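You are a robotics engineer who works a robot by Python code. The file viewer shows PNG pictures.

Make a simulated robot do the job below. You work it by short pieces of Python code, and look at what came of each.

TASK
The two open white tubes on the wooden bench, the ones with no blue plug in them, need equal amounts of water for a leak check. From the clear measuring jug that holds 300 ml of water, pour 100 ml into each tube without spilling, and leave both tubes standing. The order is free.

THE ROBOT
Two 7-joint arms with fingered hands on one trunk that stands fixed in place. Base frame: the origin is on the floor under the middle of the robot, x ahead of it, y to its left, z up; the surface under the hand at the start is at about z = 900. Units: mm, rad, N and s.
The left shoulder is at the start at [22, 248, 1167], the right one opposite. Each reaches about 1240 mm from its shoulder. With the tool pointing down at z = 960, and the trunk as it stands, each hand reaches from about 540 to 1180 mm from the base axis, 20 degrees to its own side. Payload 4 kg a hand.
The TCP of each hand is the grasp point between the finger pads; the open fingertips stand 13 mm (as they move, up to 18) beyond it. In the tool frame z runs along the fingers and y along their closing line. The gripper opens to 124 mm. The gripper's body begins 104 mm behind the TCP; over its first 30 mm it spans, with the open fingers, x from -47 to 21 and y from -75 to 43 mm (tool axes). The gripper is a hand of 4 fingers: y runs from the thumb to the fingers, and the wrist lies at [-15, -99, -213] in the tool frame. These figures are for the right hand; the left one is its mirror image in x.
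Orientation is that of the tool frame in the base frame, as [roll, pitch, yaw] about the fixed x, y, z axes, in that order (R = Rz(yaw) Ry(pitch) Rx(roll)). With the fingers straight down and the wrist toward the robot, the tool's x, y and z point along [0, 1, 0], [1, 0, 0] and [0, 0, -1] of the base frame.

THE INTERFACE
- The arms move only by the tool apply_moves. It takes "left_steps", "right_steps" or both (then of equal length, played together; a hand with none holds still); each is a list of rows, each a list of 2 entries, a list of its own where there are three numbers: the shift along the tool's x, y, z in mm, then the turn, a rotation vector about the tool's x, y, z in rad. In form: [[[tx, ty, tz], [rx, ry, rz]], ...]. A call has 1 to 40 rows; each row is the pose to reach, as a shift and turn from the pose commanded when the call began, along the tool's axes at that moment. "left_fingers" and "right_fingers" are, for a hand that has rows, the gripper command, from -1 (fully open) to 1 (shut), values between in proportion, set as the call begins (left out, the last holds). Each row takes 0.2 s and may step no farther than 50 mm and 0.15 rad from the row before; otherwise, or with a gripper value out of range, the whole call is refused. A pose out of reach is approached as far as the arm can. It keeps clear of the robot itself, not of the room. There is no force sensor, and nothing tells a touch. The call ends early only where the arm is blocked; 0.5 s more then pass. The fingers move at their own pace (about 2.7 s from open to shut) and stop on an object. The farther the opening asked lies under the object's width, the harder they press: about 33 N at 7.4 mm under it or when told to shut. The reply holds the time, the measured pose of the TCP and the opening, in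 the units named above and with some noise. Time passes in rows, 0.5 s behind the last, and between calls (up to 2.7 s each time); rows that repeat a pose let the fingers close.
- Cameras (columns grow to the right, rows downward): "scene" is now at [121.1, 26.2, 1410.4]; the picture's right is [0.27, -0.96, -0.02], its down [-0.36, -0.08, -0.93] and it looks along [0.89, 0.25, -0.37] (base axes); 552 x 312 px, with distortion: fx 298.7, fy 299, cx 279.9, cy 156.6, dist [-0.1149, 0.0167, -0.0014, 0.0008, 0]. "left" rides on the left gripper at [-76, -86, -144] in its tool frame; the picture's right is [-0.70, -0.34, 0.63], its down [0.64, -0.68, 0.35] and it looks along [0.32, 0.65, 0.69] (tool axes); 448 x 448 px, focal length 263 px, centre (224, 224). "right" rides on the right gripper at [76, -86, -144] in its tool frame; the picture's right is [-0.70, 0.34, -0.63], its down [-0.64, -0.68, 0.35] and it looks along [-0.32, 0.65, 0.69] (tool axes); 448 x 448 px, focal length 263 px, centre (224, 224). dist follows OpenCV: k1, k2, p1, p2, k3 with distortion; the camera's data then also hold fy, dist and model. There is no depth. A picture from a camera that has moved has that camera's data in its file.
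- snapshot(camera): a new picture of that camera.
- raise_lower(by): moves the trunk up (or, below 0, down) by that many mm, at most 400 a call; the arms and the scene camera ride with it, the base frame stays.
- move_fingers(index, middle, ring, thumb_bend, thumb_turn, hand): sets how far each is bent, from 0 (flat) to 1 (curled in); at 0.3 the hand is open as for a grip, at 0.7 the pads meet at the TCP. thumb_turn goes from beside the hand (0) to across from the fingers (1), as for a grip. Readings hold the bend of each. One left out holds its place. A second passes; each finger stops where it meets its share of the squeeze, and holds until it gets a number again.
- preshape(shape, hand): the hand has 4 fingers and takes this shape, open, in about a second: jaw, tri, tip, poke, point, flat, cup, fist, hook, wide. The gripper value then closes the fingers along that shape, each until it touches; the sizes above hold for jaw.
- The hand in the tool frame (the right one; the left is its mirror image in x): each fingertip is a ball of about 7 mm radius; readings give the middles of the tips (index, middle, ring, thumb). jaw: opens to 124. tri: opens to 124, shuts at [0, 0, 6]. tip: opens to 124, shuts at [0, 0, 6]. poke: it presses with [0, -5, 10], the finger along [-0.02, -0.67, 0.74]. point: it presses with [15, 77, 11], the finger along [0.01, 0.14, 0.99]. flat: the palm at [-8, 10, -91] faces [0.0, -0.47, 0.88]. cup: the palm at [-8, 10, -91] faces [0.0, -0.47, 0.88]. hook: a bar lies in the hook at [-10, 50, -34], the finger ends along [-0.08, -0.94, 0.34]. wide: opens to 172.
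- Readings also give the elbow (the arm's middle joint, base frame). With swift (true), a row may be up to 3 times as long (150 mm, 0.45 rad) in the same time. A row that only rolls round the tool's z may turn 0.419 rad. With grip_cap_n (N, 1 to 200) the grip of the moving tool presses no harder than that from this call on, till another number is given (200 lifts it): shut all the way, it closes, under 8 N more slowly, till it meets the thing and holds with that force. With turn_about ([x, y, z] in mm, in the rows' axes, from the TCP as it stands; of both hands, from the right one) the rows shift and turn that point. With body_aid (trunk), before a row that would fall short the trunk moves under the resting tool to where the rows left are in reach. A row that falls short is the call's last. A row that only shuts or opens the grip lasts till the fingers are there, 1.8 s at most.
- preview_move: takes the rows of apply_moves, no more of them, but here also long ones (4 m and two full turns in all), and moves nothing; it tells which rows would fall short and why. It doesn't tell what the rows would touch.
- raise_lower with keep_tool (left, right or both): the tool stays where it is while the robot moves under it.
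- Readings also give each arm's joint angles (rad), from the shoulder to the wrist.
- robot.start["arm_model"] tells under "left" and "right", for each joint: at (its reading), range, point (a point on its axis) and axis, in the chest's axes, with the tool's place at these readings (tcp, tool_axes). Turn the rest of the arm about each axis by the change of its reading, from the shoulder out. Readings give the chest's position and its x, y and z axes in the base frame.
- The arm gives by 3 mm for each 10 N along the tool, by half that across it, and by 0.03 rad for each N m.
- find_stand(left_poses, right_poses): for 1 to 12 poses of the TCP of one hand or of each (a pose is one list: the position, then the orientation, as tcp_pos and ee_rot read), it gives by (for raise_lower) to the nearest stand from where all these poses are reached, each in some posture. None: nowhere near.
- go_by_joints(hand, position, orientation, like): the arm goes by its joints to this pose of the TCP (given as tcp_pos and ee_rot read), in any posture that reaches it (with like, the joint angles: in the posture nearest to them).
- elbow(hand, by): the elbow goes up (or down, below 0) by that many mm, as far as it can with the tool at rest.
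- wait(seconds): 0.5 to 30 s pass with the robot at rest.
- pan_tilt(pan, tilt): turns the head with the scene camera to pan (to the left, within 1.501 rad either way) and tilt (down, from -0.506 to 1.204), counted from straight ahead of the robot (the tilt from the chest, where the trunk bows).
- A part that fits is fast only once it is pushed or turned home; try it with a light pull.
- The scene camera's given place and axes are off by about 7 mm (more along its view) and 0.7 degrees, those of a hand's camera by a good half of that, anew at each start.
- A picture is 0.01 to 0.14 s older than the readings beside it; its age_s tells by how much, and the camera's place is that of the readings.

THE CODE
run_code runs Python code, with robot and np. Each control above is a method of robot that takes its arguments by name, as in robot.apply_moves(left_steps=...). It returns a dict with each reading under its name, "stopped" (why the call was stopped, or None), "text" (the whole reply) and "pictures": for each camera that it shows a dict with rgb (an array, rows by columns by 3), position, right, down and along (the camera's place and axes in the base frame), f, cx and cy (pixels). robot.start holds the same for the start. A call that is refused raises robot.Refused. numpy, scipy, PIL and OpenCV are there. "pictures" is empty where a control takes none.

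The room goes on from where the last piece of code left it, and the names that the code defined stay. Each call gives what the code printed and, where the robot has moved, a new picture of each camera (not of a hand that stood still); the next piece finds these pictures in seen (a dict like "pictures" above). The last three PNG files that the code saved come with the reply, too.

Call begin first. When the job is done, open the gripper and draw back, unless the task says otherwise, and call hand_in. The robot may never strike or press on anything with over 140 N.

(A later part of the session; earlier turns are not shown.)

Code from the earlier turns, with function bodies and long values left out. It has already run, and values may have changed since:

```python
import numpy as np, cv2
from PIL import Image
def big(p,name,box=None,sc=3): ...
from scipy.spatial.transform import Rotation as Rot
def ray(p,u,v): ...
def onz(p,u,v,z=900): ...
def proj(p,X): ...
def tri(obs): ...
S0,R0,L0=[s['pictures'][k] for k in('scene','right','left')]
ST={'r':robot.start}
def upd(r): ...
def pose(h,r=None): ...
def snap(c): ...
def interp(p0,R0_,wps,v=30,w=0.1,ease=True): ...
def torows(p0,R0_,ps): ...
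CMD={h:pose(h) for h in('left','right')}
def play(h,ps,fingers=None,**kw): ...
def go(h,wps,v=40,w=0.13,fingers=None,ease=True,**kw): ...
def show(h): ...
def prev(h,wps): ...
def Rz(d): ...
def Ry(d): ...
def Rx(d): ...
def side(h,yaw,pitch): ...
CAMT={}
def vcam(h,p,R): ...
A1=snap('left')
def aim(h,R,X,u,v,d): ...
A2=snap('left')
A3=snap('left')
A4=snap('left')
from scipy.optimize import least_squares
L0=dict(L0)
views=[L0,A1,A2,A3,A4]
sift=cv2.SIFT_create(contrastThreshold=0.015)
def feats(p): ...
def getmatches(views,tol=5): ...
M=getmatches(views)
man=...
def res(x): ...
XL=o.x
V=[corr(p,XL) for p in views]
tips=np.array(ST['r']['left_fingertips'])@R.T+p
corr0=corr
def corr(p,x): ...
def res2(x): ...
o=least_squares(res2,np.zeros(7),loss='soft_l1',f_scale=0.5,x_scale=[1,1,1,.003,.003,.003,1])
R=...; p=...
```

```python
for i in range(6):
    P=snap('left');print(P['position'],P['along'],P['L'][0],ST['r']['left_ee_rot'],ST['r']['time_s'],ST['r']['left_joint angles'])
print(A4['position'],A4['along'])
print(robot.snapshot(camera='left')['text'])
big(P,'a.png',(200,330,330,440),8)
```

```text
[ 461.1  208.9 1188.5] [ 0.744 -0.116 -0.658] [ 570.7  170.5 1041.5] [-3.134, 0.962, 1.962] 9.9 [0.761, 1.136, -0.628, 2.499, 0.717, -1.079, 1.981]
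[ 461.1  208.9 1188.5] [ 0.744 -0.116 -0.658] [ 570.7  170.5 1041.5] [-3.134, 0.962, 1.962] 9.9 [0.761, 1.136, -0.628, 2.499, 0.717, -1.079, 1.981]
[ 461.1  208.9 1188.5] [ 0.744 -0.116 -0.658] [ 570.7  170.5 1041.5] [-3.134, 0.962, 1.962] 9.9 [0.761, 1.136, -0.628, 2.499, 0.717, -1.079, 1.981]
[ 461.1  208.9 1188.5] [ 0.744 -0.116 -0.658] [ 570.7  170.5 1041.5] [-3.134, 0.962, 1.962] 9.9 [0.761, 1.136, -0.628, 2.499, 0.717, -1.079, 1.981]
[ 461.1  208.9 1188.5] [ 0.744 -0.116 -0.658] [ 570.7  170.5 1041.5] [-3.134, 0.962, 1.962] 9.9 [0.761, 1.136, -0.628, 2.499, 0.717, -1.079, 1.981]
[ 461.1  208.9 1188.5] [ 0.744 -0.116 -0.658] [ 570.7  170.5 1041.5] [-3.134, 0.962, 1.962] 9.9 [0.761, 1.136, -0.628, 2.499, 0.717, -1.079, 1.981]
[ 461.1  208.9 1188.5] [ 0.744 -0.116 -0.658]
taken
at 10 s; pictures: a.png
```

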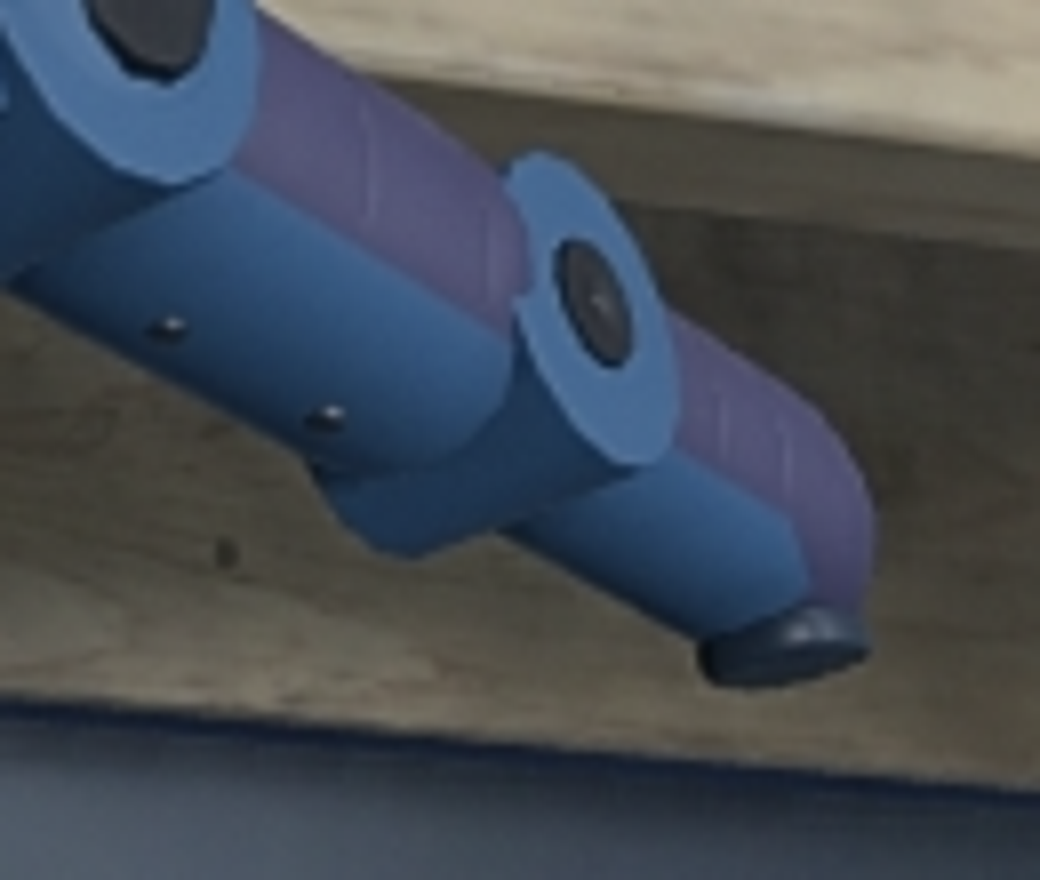

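```python
corr=corr0
TIPS=np.array([[-8,68.9,5],[8.7,68.8,5],[26.5,70.4,0],[0,-69.2,1.5]])
TIPPX=np.array([[547,526],[514,559],[471,582],[743,1003]])/2.5
def vec(P,U):
    U=np.asarray(U);r=np.outer((U[:,0]-224)/263,P['right'])+np.outer((U[:,1]-224)/263,P['down'])+P['along']
    return r/np.linalg.norm(r,axis=1)[:,None]
def calib(views,M,man,tips=True):
    G={}
    for i,j,u,v,_ in M: G.setdefault((i,j),[]).append((u,v))
    G={k:(np.array([a for a,b in g]),np.array([b for a,b in g])) for k,g in G.items()}
    n=len(views)
    def mk(x): return [corr(p,x[:6]+x[6+6*i:12+6*i]) for i,p in enumerate(views)]
    def res(x):
        V=mk(x);r=[]
        for (i,j),(u,v) in G.items():
            r1=vec(V[i],u);r2=vec(V[j],v);b=V[j]['position']-V[i]['position'];b/=np.linalg.norm(b)
            n1=np.cross(b,r1);n2=np.cross(b,r2)
            r+=list(263*(n1*r2).sum(1)/np.sqrt((n1*n1+n2*n2).sum(1))/0.4)
        for m in man:
            X,_=tri([(V[i],a/2.5,b/2.5) for i,a,b in m])
            for i,a,b in m: r+=list((proj(V[i],X)[0]-[a/2.5,b/2.5])/0.5)
        if tips:
            c=corr(vcam('left',np.zeros(3),np.eye(3)),x[:6]); r+=list(((proj(c,TIPS)-TIPPX)/2.5).ravel())
        r=np.array(r); r=np.sign(r)*np.sqrt(2*np.log1p(r*r/2))
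        return np.r_[r,x[:6]/[3,3,6,.006,.006,.006],(x[6:].reshape(n,6)/[1.2,1.2,1.2,.002,.002,.002]).ravel()]
    o=least_squares(res,np.zeros(6+6*n),x_scale=np.tile([1,1,1,.003,.003,.003],n+1))
    print(o.x.reshape(-1,6),np.sqrt(np.diag(np.linalg.inv(o.jac.T@o.jac)))[:6])
    return o.x[:6],mk(o.x)
XL,V=calib(views,M,man)
for m in man: print(tri([(V[i],a/2.5,b/2.5) for i,a,b in m]))
Z=np.array([tri([(V[i],*u),(V[j],*v)])[0] for i,j,u,v,_ in M])
k=(abs(Z[:,2]-903)<12)&(Z[:,0]>620)&(Z[:,0]<1250);print(k.sum(),np.median(Z[k,2]),np.percentile(Z[k,2],[25,75]))
def crop(P,box,name,sc=6,gain=1):
    im=Image.fromarray(P['rgb']).crop(box);im=im.resize((im.width*sc,im.height*sc),Image.BICUBIC)
    a=np.array(im).astype(float); 
    if gain!=1: a=np.clip((a-a.mean())*gain+128,0,255)
    Image.fromarray(a.astype('uint8')).save(name)
crop(A2,(260,110,420,270),'a.png',7,2);crop(A3,(260,120,440,280),'b.png',7,2);crop(A4,(250,145,430,305),'c.png',7,2)
```

```text
[[-0.939  0.125  4.255 -0.002 -0.002  0.003]
 [ 0.235  0.203 -1.111 -0.     0.     0.002]
 [-0.253  0.211 -0.279  0.     0.001 -0.   ]
 [ 0.714  1.061  0.246 -0.    -0.001 -0.001]
 [ 0.306 -1.296 -0.254 -0.001  0.     0.001]
 [-0.182  0.057  0.956  0.     0.    -0.   ]] [0.909 0.925 1.955 0.002 0.002 0.003]
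(array([669.269,  13.437, 898.821]), [0.3, 0.4, 0.2])
(array([896.471, 120.407, 900.531]), [0.2, 0.6, 0.2, 0.6])
(array([674.676, 195.158, 918.484]), [0.4, 0.4, 0.7])
(array([1150.305,  -95.895, 1002.989]), [0.5, 0.5, 1.2, 1.6])
529 899.2287338754323 [897.215 900.905]
at 10 s; pictures: a.png, b.png, c.png
```

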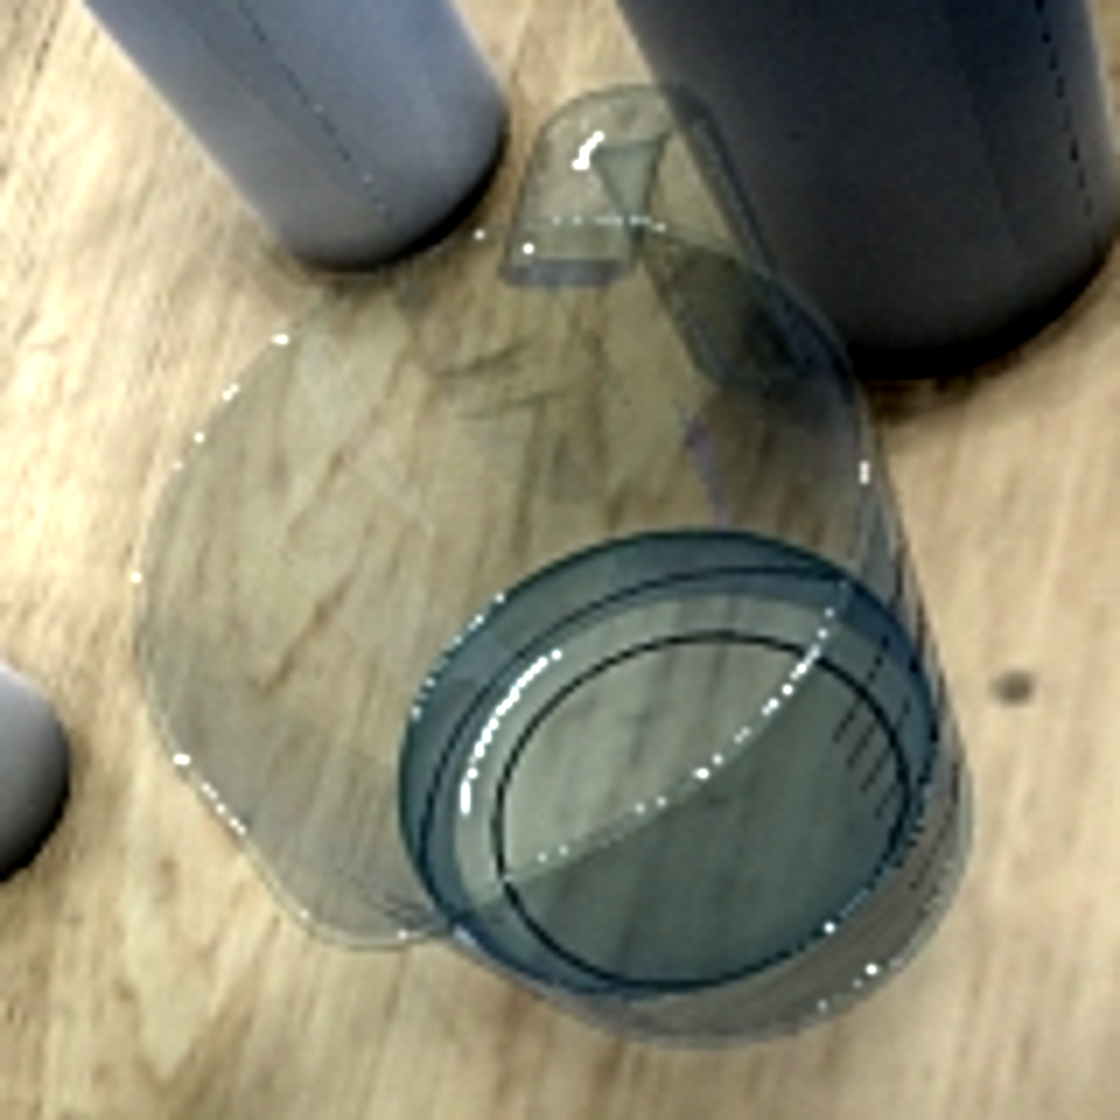

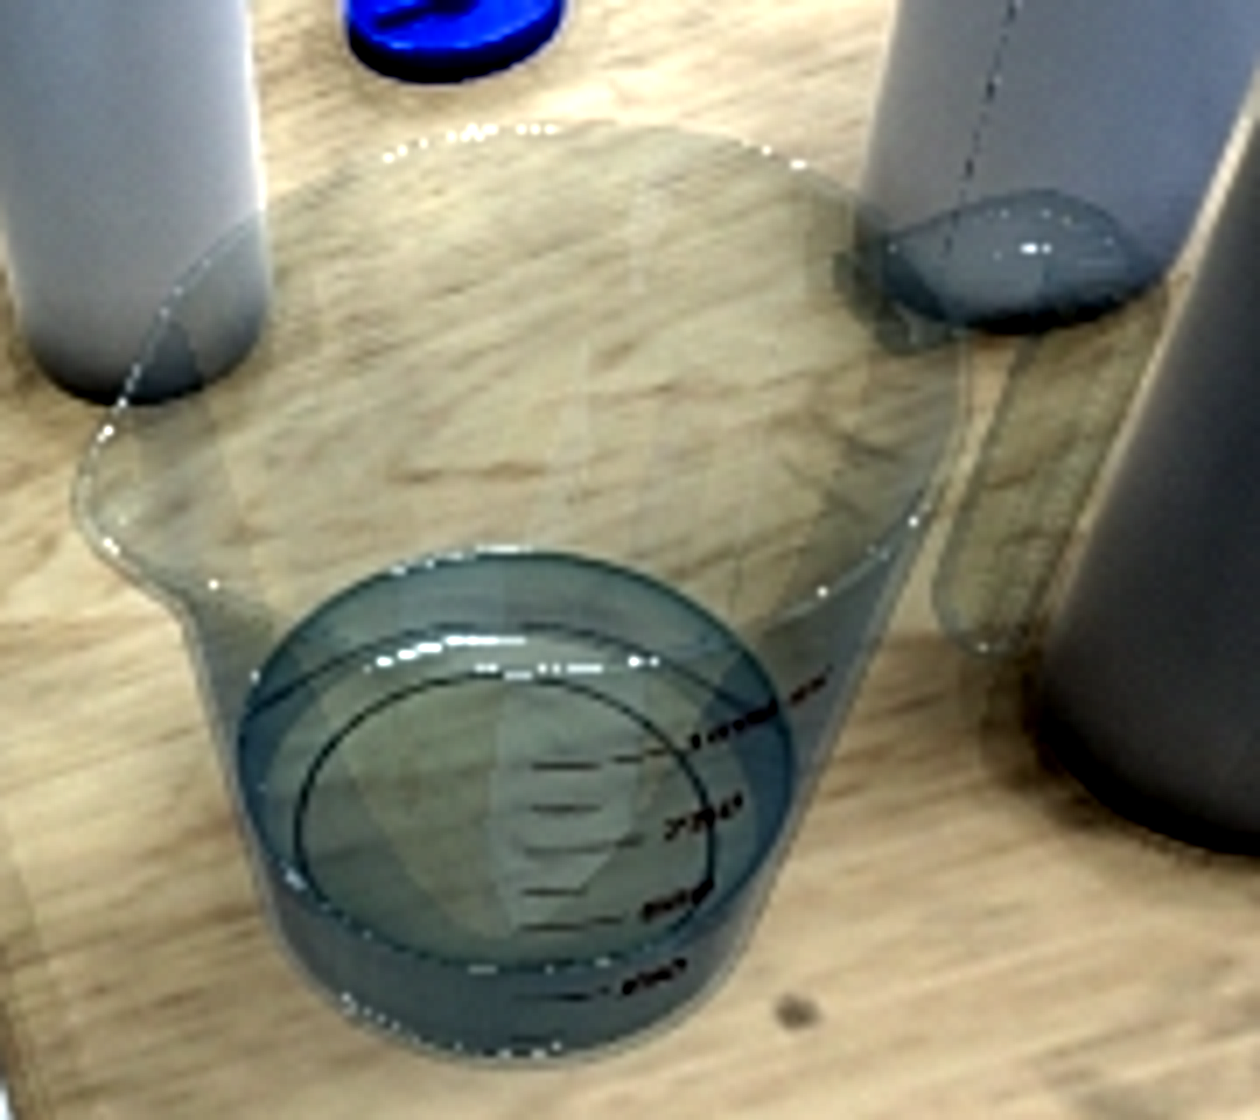

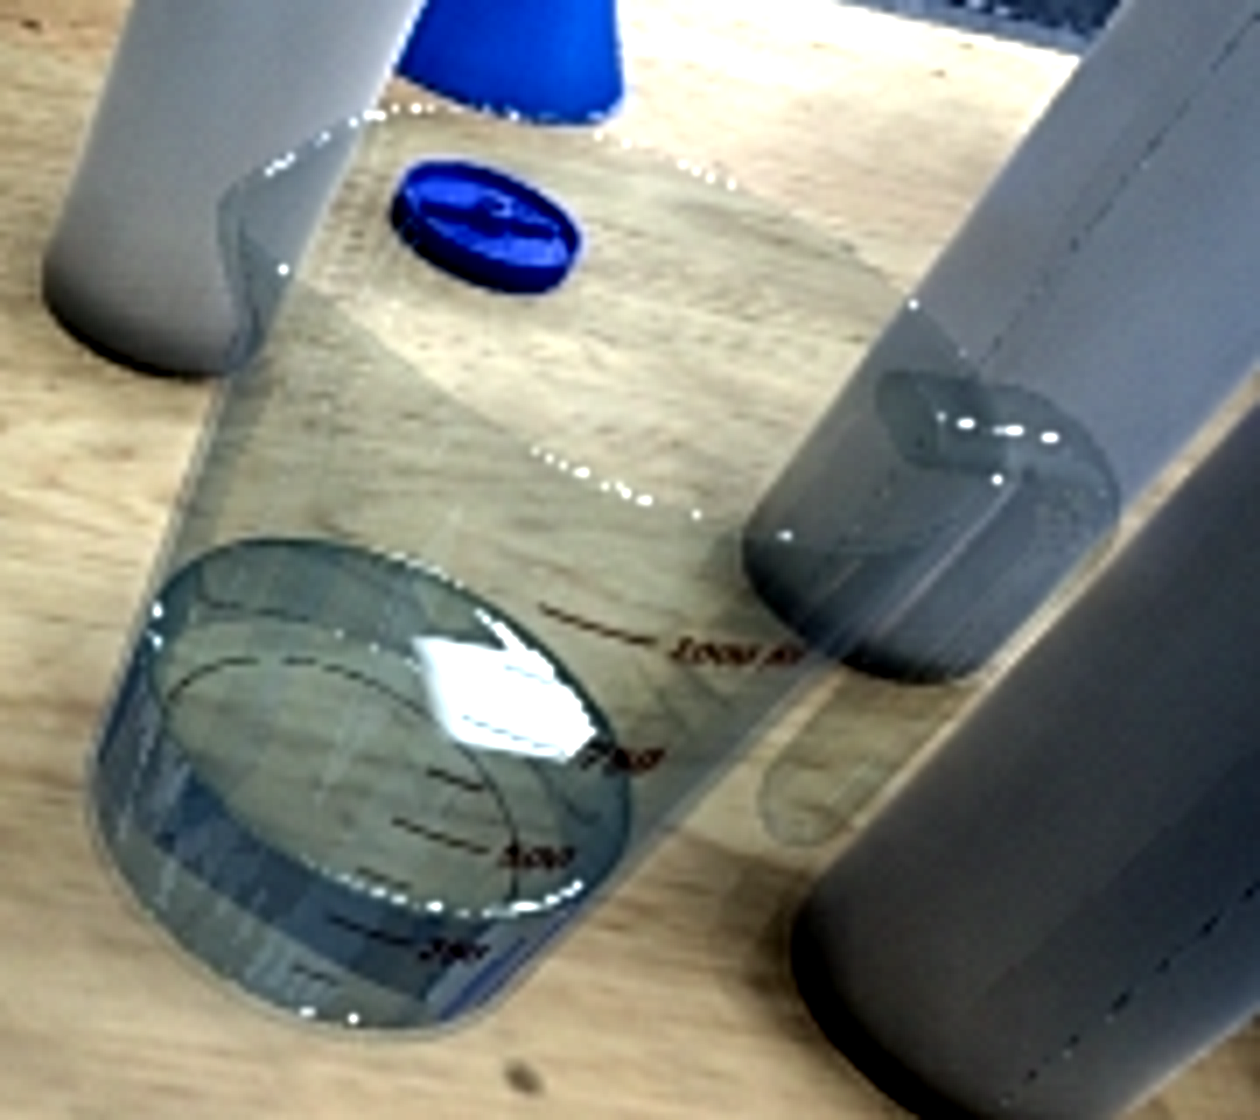

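```python
off={2:(260,110),3:(260,120),4:(250,145)}
def px(i,L): return [(V[i],off[i][0]+a/7,off[i][1]+b/7) for a,b in L]
def fitc(obs,x0,fixz=None):
    RS=[ray(*o) for o in obs]
    def f(x):
        z=x[2] if fixz is None else fixz
        r=[]
        for o,d in RS:
            X=o+d*(z-o[2])/d[2]; n=X[:2]-x[:2];nn=np.linalg.norm(n);n=n/nn
            t=np.array([-n[1],n[0],0]);m=np.cross(t,d);m/=np.linalg.norm(m)
            r.append((nn-x[3])*abs(m[:2]@n))
        return np.array(r+[1e-3*(x[2]-x0[2])])
    o=least_squares(f,x0,loss='soft_l1');print(o.x,'rms',np.sqrt(np.mean(o.fun**2)).round(2));return o.x
rim=px(2,[(281,339),(233,390),(199,437),(137,577),(480,234),(600,219),(660,226),(865,472),(828,625),(775,705),(702,773),(650,806)])+px(3,[(388,157),(470,132),(550,129),(766,150),(798,163),(913,521),(822,592),(208,262),(968,380),(515,675),(640,661)])+px(4,[(375,116),(420,107),(600,136),(730,183),(912,303),(697,514),(635,494),(582,471),(785,536)])
JR=fitc(rim,[720,40,1040,60])
wat=px(2,[(500,597),(417,712),(398,790),(700,528),(850,580),(937,720),(829,928),(650,993),(460,935)])+px(3,[(500,547),(255,677),(237,760),(292,878),(485,969),(660,952),(795,770),(720,625)])+px(4,[(158,610),(300,538),(420,570),(632,810),(578,885),(490,913),(325,873)])
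JW=fitc(wat,[720,40,940,50])
bot=px(2,[(700,1048),(820,1020),(972,830),(920,940)])+px(3,[(500,1068),(360,1030),(660,1035)])+px(4,[(380,1037),(200,955),(100,830)])
JB=fitc(bot,[720,40,902,48],902)
print('spout',tri(px(2,[(350,943)])+px(3,[(78,510)])+px(4,[(222,215)])))
print('handle end',tri(px(2,[(765,370)])+px(3,[(985,645)])+px(4,[(800,835)])))
print('handle root',tri(px(2,[(565,272)])+px(3,[(872,305)])+px(4,[(912,420)])))
print('1000 mark',tri(px(3,[(532,767)])+px(4,[(540,605)])))
crop(A1,(215,140,345,260),'a.png',9);crop(L0,(325,50,415,175),'b.png',9);crop(A2,(55,105,185,190),'c.png',9)
```

```text
[ 719.825   50.519 1044.494   58.265] rms 0.42
[719.951  50.813 943.759  49.903] rms 0.68
[720.531  50.051 902.     49.88 ] rms 1.13
spout (array([ 720.531,  121.342, 1043.981]), [0.9, 1.0, 0.8])
handle end (array([718.562, -44.933, 929.267]), [1.8, 1.6, 1.7])
handle root (array([ 720.08 ,   -5.629, 1031.881]), [0.2, 0.4, 0.5])
1000 mark (array([ 664.833,   72.701, 1022.011]), [0.1, 0.1])
at 10 s; pictures: a.png, b.png, c.png
```

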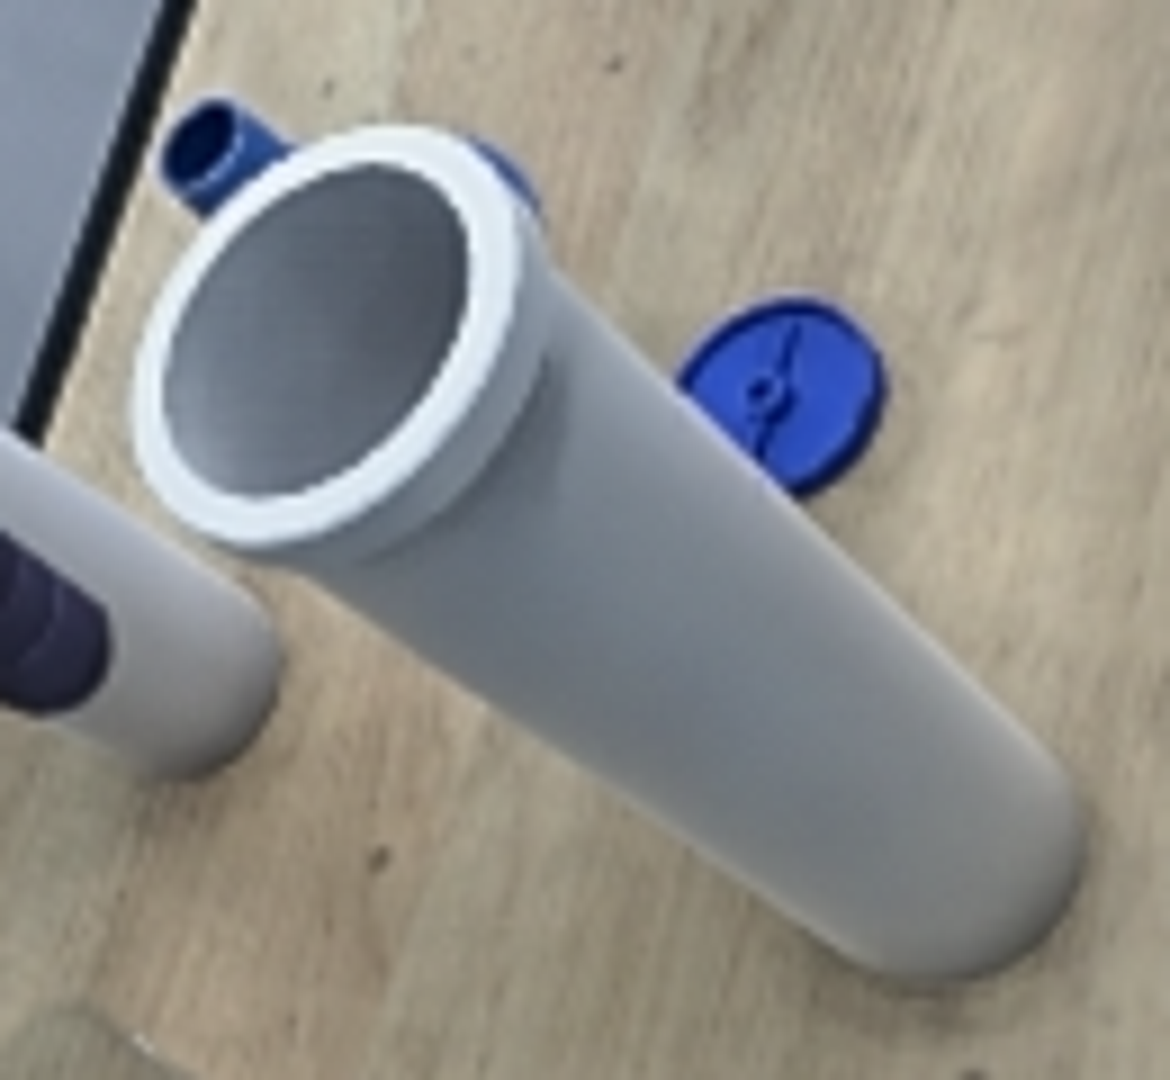

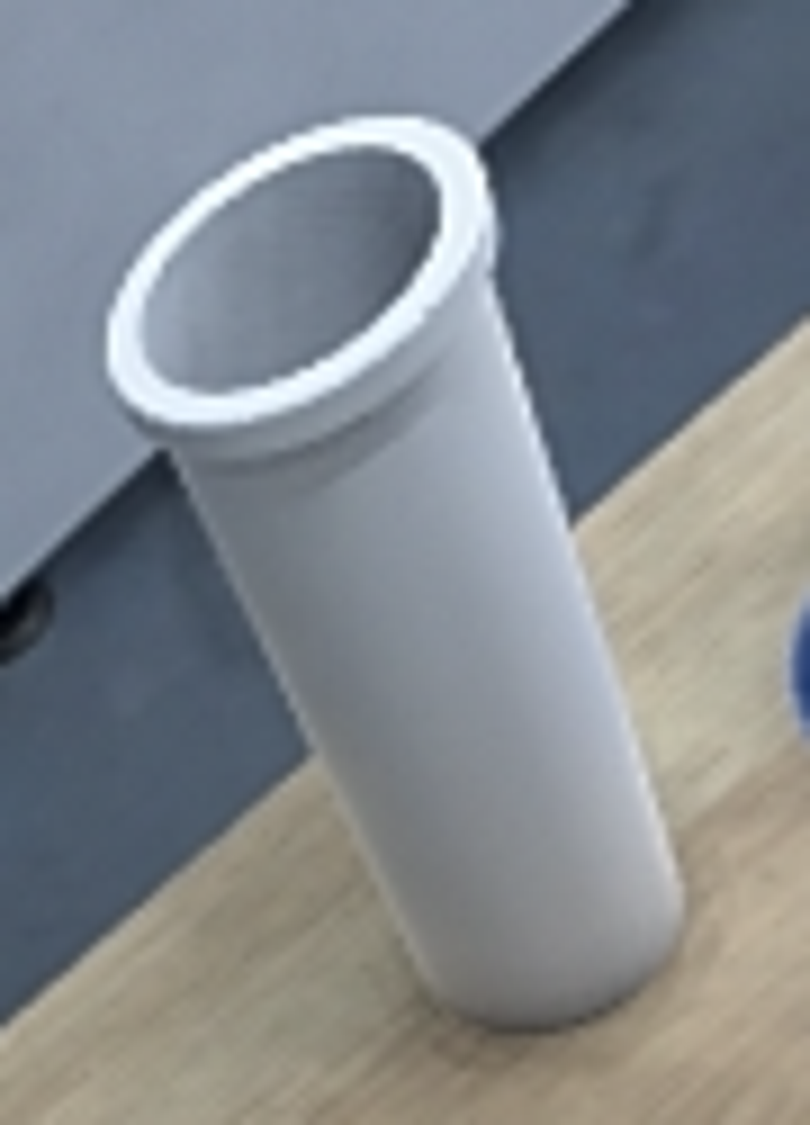

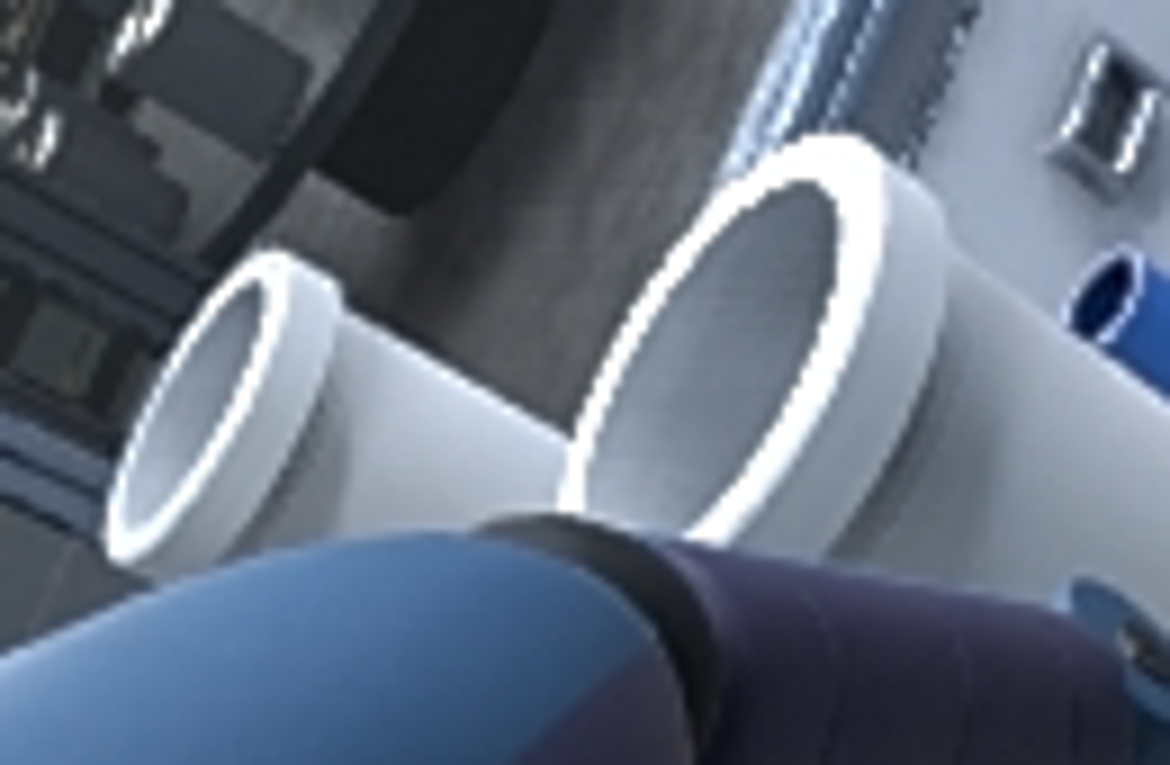

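```python
def px9(i,o,L,sc=9): return [(V[i],o[0]+a/sc,o[1]+b/sc) for a,b in L]
o1=(215,140);o0=(325,50);o2=(55,105)
n_in=px9(1,o1,[(380,163),(468,260),(420,385),(330,472),(250,497),(165,400),(205,280),(290,195)])+px9(2,o2,[(805,180),(837,240),(800,350),(740,480),(588,480),(640,350),(720,240)])
NI=fitc(n_in,[920,55,1200,31])
n_out=px9(1,o1,[(400,124),(520,250),(460,415),(360,510),(255,548),(132,400),(185,250),(280,162)])+px9(2,o2,[(835,133),(885,210),(845,350),(770,490),(565,470),(620,330),(720,195)])
NO=fitc(n_out,[920,55,1200,40])
f_in=px9(0,o0,[(370,148),(441,210),(380,310),(290,375),(205,394),(143,330),(200,230),(280,172)])+px9(2,o2,[(255,283),(264,315),(215,420),(170,495),(130,522),(150,415),(200,335)])
FI=fitc(f_in,[1180,25,1200,31])
f_out=px9(0,o0,[(400,115),(485,200),(410,320),(310,395),(200,427),(106,340),(170,220),(270,148)])+px9(2,o2,[(275,250),(287,310),(235,430),(180,515),(122,562),(135,410),(195,315)])
FO=fitc(f_out,[1180,25,1200,40])
# body radius from silhouettes
def siltest(c,obs):
    for P,u,v in obs:
        o,d=ray(P,u,v);n=np.cross(d,[0,0,1]);n/=np.linalg.norm(n);t=((c[:2]-o[:2])@d[:2])/(d[:2]@d[:2])
        print(round(float(n[:2]@(o[:2]-c[:2])),1),round(o[2]+t*d[2]),end=' | ')
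    print()
siltest(NO,px9(1,o1,[(620,328),(1000,720),(400,638),(800,925)]))
siltest(FO,px9(0,o0,[(520,390),(660,800),(230,575),(400,940)]))
for nm,(a,b) in dict(BR=(640,692),FR=(985,790),T=(922,836),d1=(887,877),d2=(937,895),d3=(911,1024),d4=(861,997),e1=(800,730),e2=(960,960),e3=(610,800)).items(): print(nm,onz(V[2],a/2.5,b/2.5,918.5))
for nm,(a,b) in dict(BR=(822,712),BL=(765,920),l=(950,1015)).items(): print(nm,onz(V[1],a/2.5,b/2.5,918.5))
siltest(np.array([704,-107]),[(V[2],a/2.5,b/2.5) for a,b in[(830,200),(1030,220)]]+[(V[4],a/2.5,b/2.5) for a,b in[(1000,550),(1080,690)]])
print(tri([(V[1],830/2.5,143/2.5),(R0,259/2.5,361/2.5)]),tri([(V[1],1118/2.5,120/2.5),(R0,3/2.5,446/2.5)]))
for n,(u,v) in dict(a=(202,621),b=(352,512)).items(): print(onz(R0,u/2.5,v/2.5,1197))
```

```text
[ 917.71    63.74  1185.609   30.436] rms 0.65
[ 916.569   64.409 1185.831   39.435] rms 0.34
[1191.133   39.106 1176.944   31.257] rms 3.21
[1182.778   43.068 1185.492   39.303] rms 0.79
35.5 1131 | 32.7 935 | -33.7 1122 | -35.2 940 | 
34.3 1119 | 36.5 947 | -34.6 1109 | -35.7 933 | 
BR [864.861 168.958 918.5  ]
FR [652.737 163.47  918.5  ]
T [674.671 194.742 918.5  ]
d1 [685.894 220.106 918.5  ]
d2 [663.096 218.657 918.5  ]
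d3 [662.46  277.904 918.5  ]
d4 [685.318 278.359 918.5  ]
e1 [747.614 161.733 918.5  ]
e2 [648.848 241.788 918.5  ]
e3 [862.508 245.653 918.5  ]
BR [864.741 168.849 918.5  ]
BL [867.789 334.002 918.5  ]
l [741.382 332.073 918.5  ]
-41.9 1062 | 33.7 986 | -56.3 1001 | 17.6 959 | 
(array([ 844.892, -136.803, 1176.517]), [1.4, 1.4]) (array([ 707.982,  -97.641, 1172.238]), [1.0, 1.0])
[ 686.583 -217.052 1197.   ]
[ 790.808 -237.14  1197.   ]
at 10 s; pictures: none, as the robot has not moved
```

```python
TN=np.array([917,64.]);TF=np.array([1183,43.]);SC=np.array([782,247.]);JC=np.array([720,50.4])
def P6(p,R): return [float(x) for x in p]+[float(x) for x in Rot.from_matrix(R).as_euler('xyz')]
for yaw,pit in [(-35,10),(-35,30),(-35,45),(-50,20),(-60,20),(-70,15),(-45,40)]:
    p=np.r_[TF,1140];R=side('left',yaw,pit)
    print(yaw,pit,'wrist',p+R@[15,-99,-213],robot.find_stand(left_poses=[P6(p,R)])['text'])
    prev('left',[((750,230,1250),R),(p,R)])
```

```text
-35 10 wrist [ 952.254   83.714 1162.215] by: -100.0
every row is in reach
left fingertips at the last pose, as now bent (base frame): [[1227.0, 98.0, 1149.0], [1225.0, 100.0, 1132.0], [1219.0, 105.0, 1116.0], [1144.0, -12.0, 1142.0]]
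-35 30 wrist [ 968.969   72.01  1233.51 ] by: None
every row is in reach
left fingertips at the last pose, as now bent (base frame): [[1229.0, 97.0, 1146.0], [1222.0, 102.0, 1131.0], [1212.0, 110.0, 1119.0], [1144.0, -12.0, 1141.0]]
-35 45 wrist [ 994.152   54.376 1280.007] by: None
every row is in reach
left fingertips at the last pose, as now bent (base frame): [[1229.0, 96.0, 1144.0], [1219.0, 103.0, 1132.0], [1207.0, 113.0, 1123.0], [1144.0, -12.0, 1141.0]]
-50 20 wrist [ 975.207  136.621 1198.755] by: -100.0
every row is in reach
left fingertips at the last pose, as now bent (base frame): [[1240.0, 84.0, 1148.0], [1236.0, 88.0, 1132.0], [1230.0, 97.0, 1117.0], [1130.0, 0.0, 1141.0]]
-60 20 wrist [ 994.621  171.282 1198.755] by: None
every row is in reach
left fingertips at the last pose, as now bent (base frame): [[1246.0, 73.0, 1148.0], [1243.0, 78.0, 1132.0], [1238.0, 88.0, 1117.0], [1123.0, 10.0, 1141.0]]
-70 15 wrist [1018.275  206.123 1180.64 ] by: None
every row is in reach
left fingertips at the last pose, as now bent (base frame): [[1250.0, 62.0, 1148.0], [1248.0, 66.0, 1132.0], [1246.0, 75.0, 1117.0], [1118.0, 20.0, 1142.0]]
-45 40 wrist [ 990.802   95.191 1265.423] by: None
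every row is in reach
left fingertips at the last pose, as now bent (base frame): [[1237.0, 88.0, 1145.0], [1230.0, 95.0, 1132.0], [1220.0, 106.0, 1122.0], [1134.0, -4.0, 1141.0]]
at 10 s; pictures: scene
```

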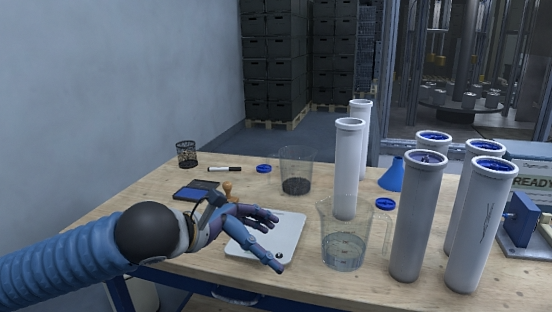

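```python
RT=side('left',-60,20)
GF=np.r_[TF,1142.]
go('left',[((620,230,1160),RT),((900,290,1220),RT),(GF-RT[:,2]*110,RT)])
def C(P): return corr(P,XL) if P.get('cam')=='left' else P
def circ(c,z,r,n=40):
    a=np.linspace(0,2*np.pi,n);return np.c_[c[0]+r*np.cos(a),c[1]+r*np.sin(a),np.full(n,z)]
def overlay(P,curves,name,sc=2.5,box=None,gain=1):
    im=cv2.resize(P['rgb'],None,fx=sc,fy=sc,interpolation=cv2.INTER_CUBIC)
    if gain!=1: im=np.clip((im.astype(float)-120)*gain+128,0,255).astype('uint8')
    Q=C(P)
    for cv in curves:
        cv=np.atleast_2d(cv)
        ok=(cv-Q['position'])@Q['along']>20
        if not ok.any(): continue
        for u,v in proj(Q,cv[ok])*sc:
            if abs(u)<1e4 and abs(v)<1e4: cv2.circle(im,(int(u),int(v)),1,(255,40,0),-1)
    if box: im=im[int(box[1]*sc):int(box[3]*sc),int(box[0]*sc):int(box[2]*sc)]
    Image.fromarray(im).save(name)
def tube(c,z0=900): return [circ(c,z0+285.7,39.4),circ(c,z0+285.7,30.5),circ(c,z0+3,34.5)]
B1=snap('left');overlay(B1,tube(TF),'a.png')
```

```text
left t 16.7 p [1131.2  134.3 1180.7] err [-0.117  1.782  1.078] rot err [0.001 0.001 0.002] w 123.7 q [1.386, 0.358, -0.77, 0.979, 0.906, -0.688, 1.382] elb [512.9, 404.8, 1072.6]
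at 17 s; pictures: scene, left, a.png
```

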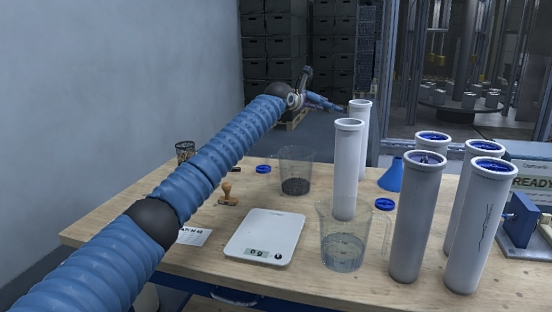

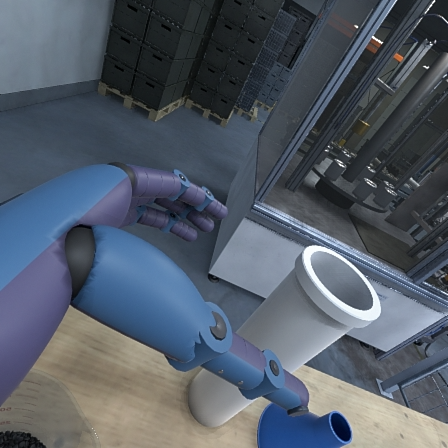

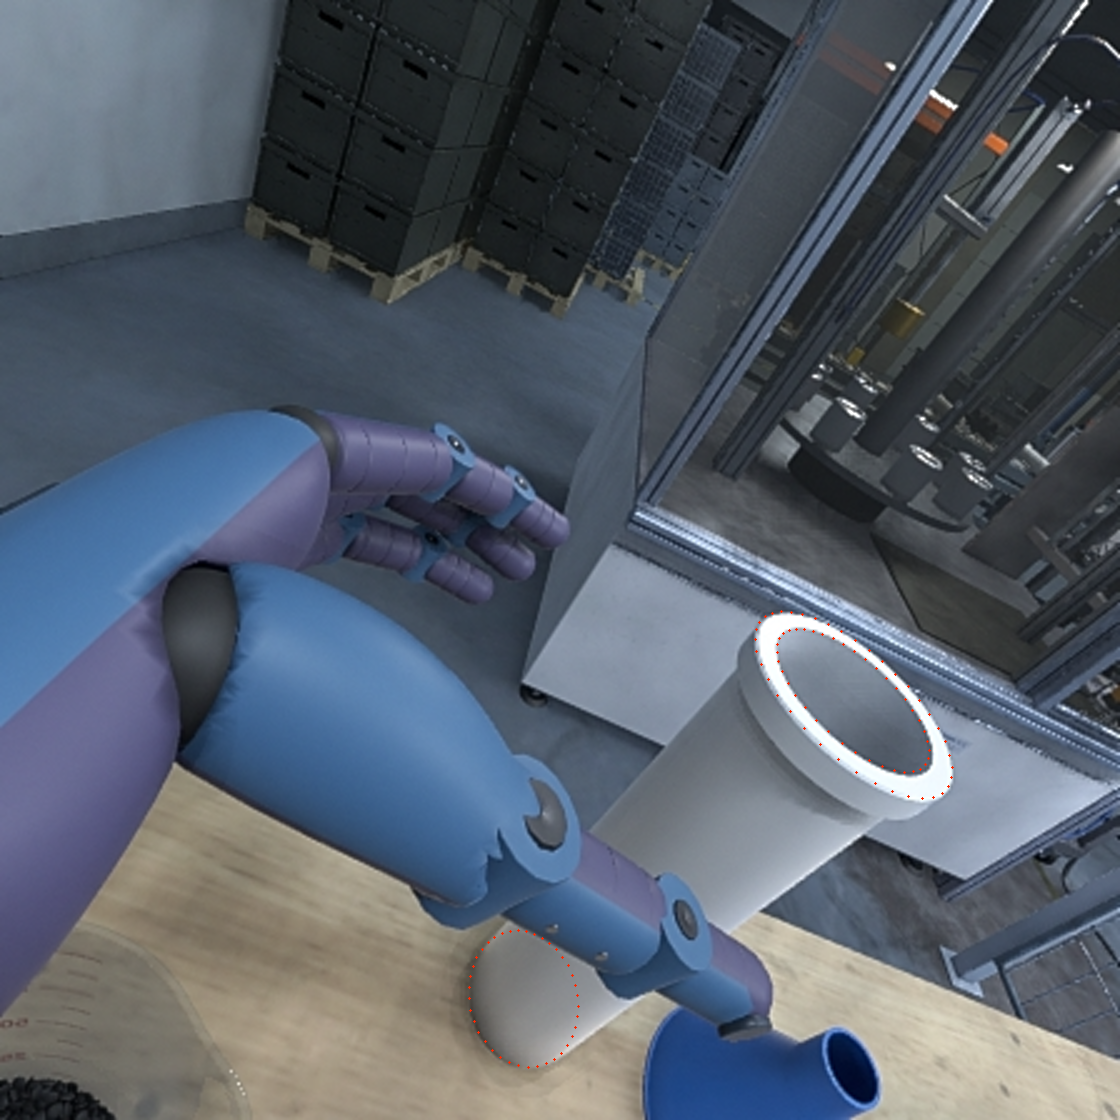

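```python
GF=np.r_[TF,1142.]+np.array([0.5,-0.866,0])*2
go('left',[(GF,RT)],v=20)
B2=snap('left');overlay(B2,tube(TF),'a.png')
```

```text
left t 19.3 p [1183.5   42.1 1143.6] err [-0.5    0.832  1.6  ] rot err [0.001 0.001 0.002] w 123.7 q [1.45, 0.155, -0.798, 0.67, 0.909, -0.553, 1.297] elb [537.0, 302.9, 1100.8]
at 19 s; pictures: scene, left, a.png
```

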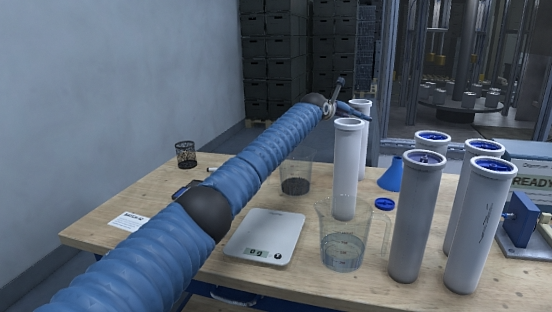

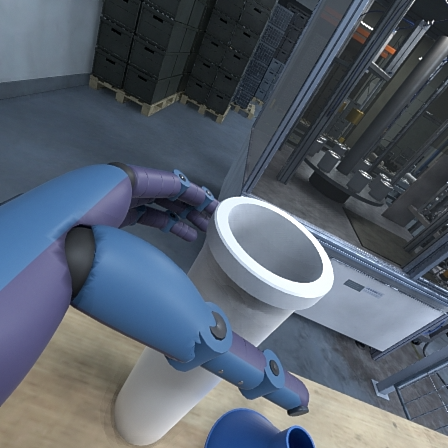

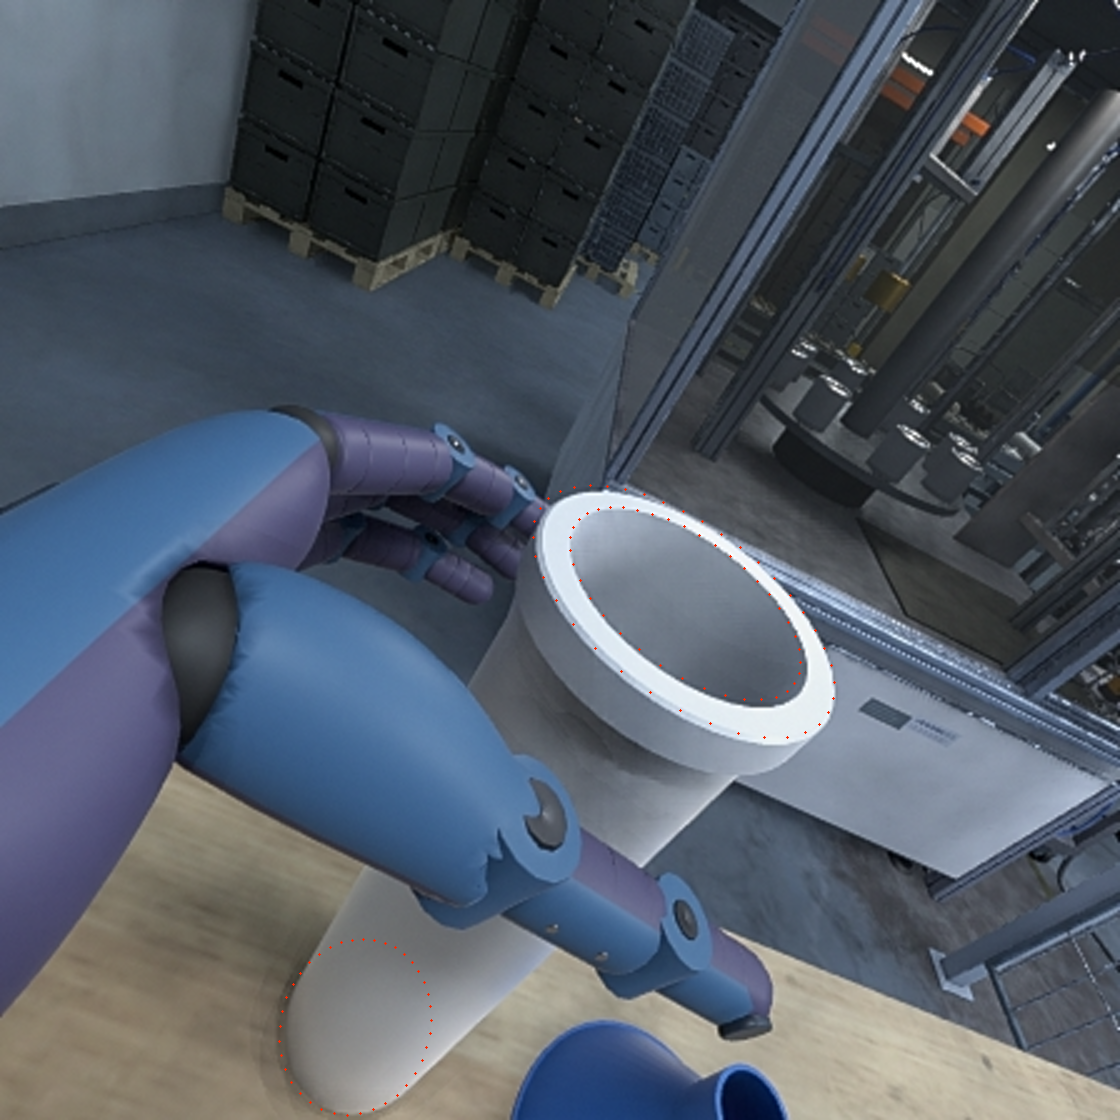

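```python
def hold(h,n,fingers=None,**kw):
    r=play(h,[CMD[h]]*n,fingers,**kw);print('w',r[h+'_grip_width'],'bend',r[h+'_bend'],'tips',r[h+'_fingertips'],'t',r['time_s']);return r
hold('left',4,-0.3)
B3=snap('left');overlay(B3,tube(TF),'a.png')
hold('left',8,1,grip_cap_n=25)
B4=snap('left');overlay(B4,tube(TF),'b.png');show('left')
```

```text
w 81.6 bend [0.45, 0.45, 0.46, 0.44, 0.99] tips [[-8.1, 45.6, 4.9], [9.7, 46.2, 4.8], [25.7, 44.0, 0.3], [-0.2, -46.6, 5.2]] t 21.6
w 82.5 bend [0.45, 0.45, 0.46, 0.42, 1.0] tips [[-8.1, 45.6, 4.9], [9.5, 45.2, 4.2], [26.4, 44.6, -0.7], [-0.1, -39.4, 7.9]] t 23.6
left t 23.6 p [1183.5   42.4 1143.8] err [-0.5    1.132  1.8  ] rot err [ 0.    -0.003  0.004] w 82.5 q [1.449, 0.155, -0.798, 0.67, 0.908, -0.552, 1.297] elb [537.0, 302.9, 1100.8]
at 24 s; pictures: scene, left, a.png, b.png
```

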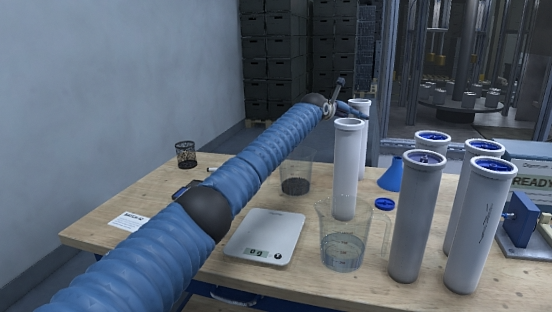

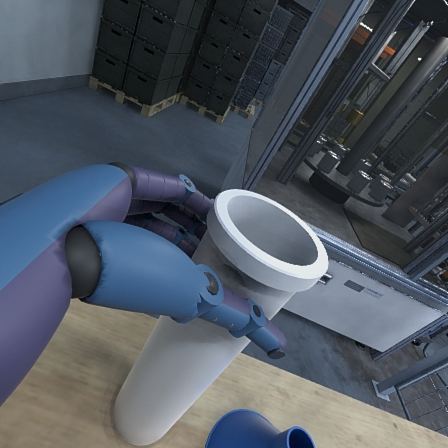

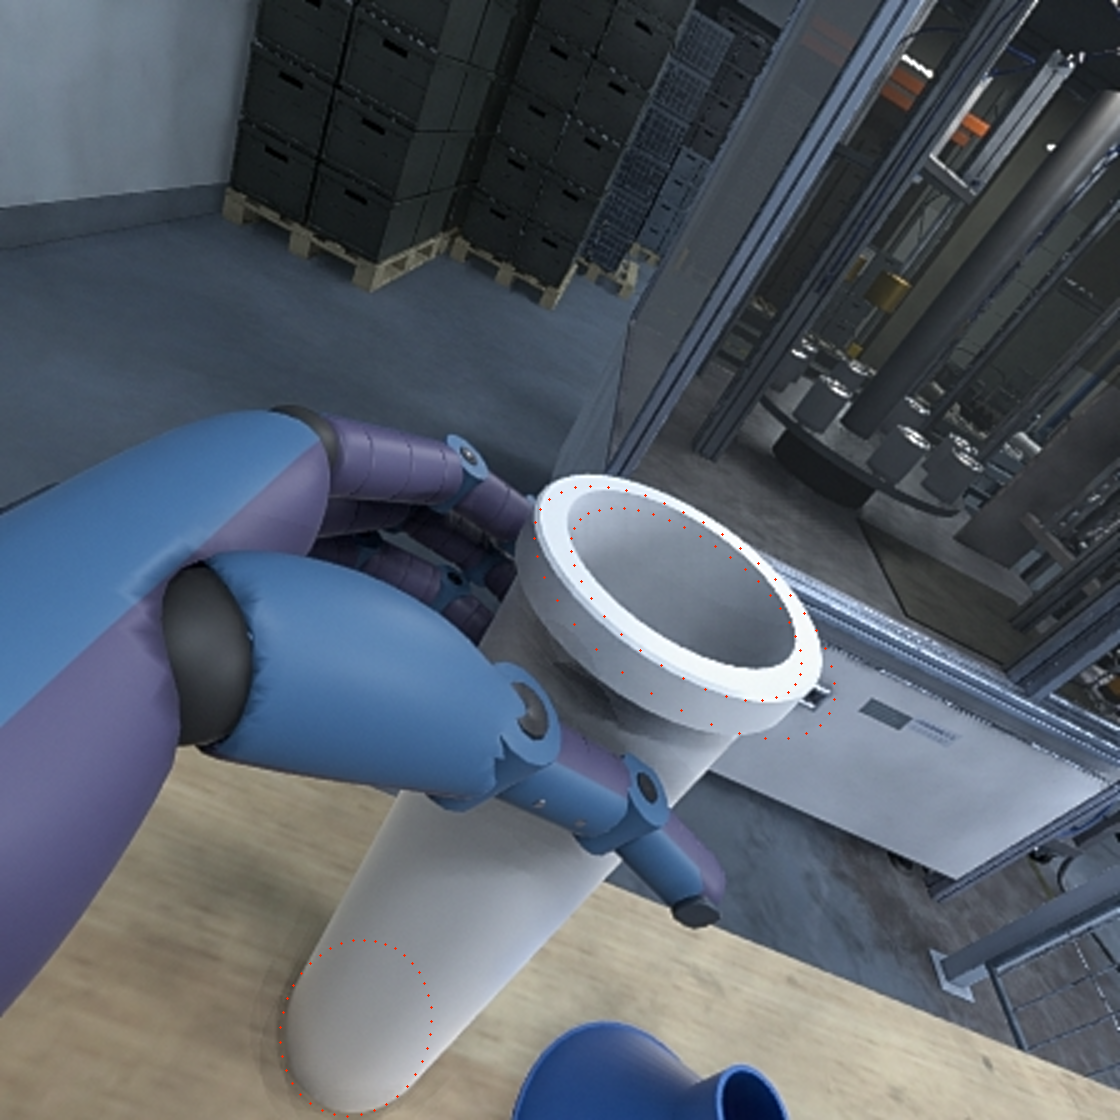

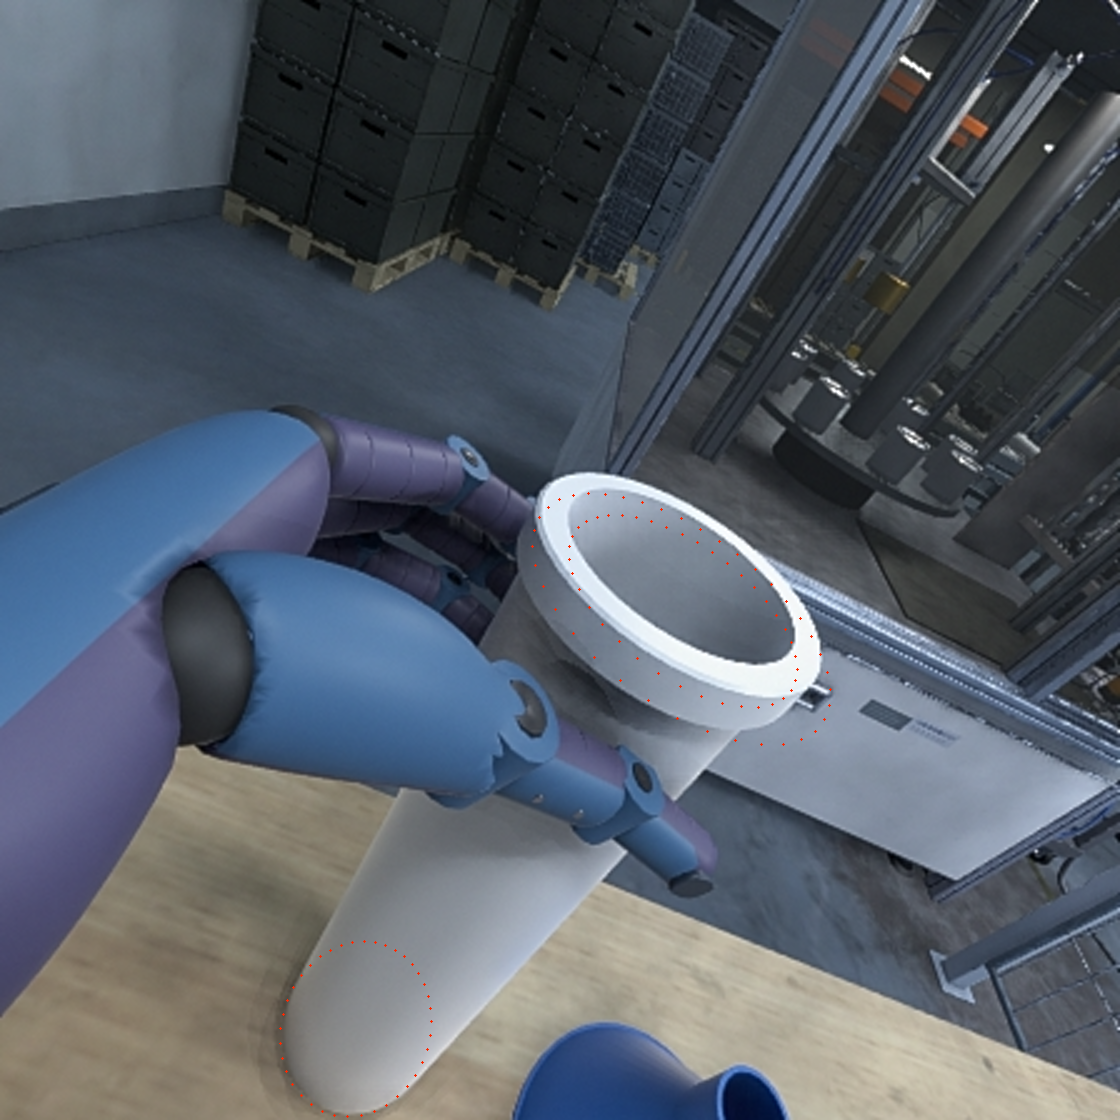

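```python
def pts(P,L,sc=2.5,o=(0,0)): return [(C(P),o[0]+a/sc,o[1]+b/sc) for a,b in L]
print(fitc(pts(B4,[(610,488),(570,515),(610,590),(700,648),(760,664),(795,635),(750,560),(680,510)]),[1183,43,1186,30],1186))
print(fitc(pts(B2,[(625,510),(572,545),(615,630),(700,692),(760,707),(807,670),(760,590),(690,535)]),[1183,43,1186,30],1186))
go('left',[(GF+[0,0,30],RT)],v=10)
hold('left',2)
B5=snap('left');overlay(B5,tube(TF,930),'a.png')
```

```text
[1196.827   43.172 1186.      31.526] rms 0.54
[1196.827   43.172 1186.      31.526]
[1180.778   42.547 1186.      30.324] rms 0.41
[1180.778   42.547 1186.      30.324]
left t 24.9 p [1183.7   42.7 1172.4] err [-0.3    1.432  0.4  ] rot err [0.001 0.002 0.003] w 81.5 q [1.484, 0.147, -0.785, 0.656, 0.913, -0.581, 1.29] elb [537.8, 296.6, 1116.4]
w 81.5 bend [0.45, 0.45, 0.46, 0.46, 1.0] tips [[-8.1, 45.6, 4.9], [9.5, 45.2, 4.2], [26.2, 44.1, 1.0], [0.8, -43.1, 5.7]] t 25.4
at 25 s; pictures: scene, left, a.png
```

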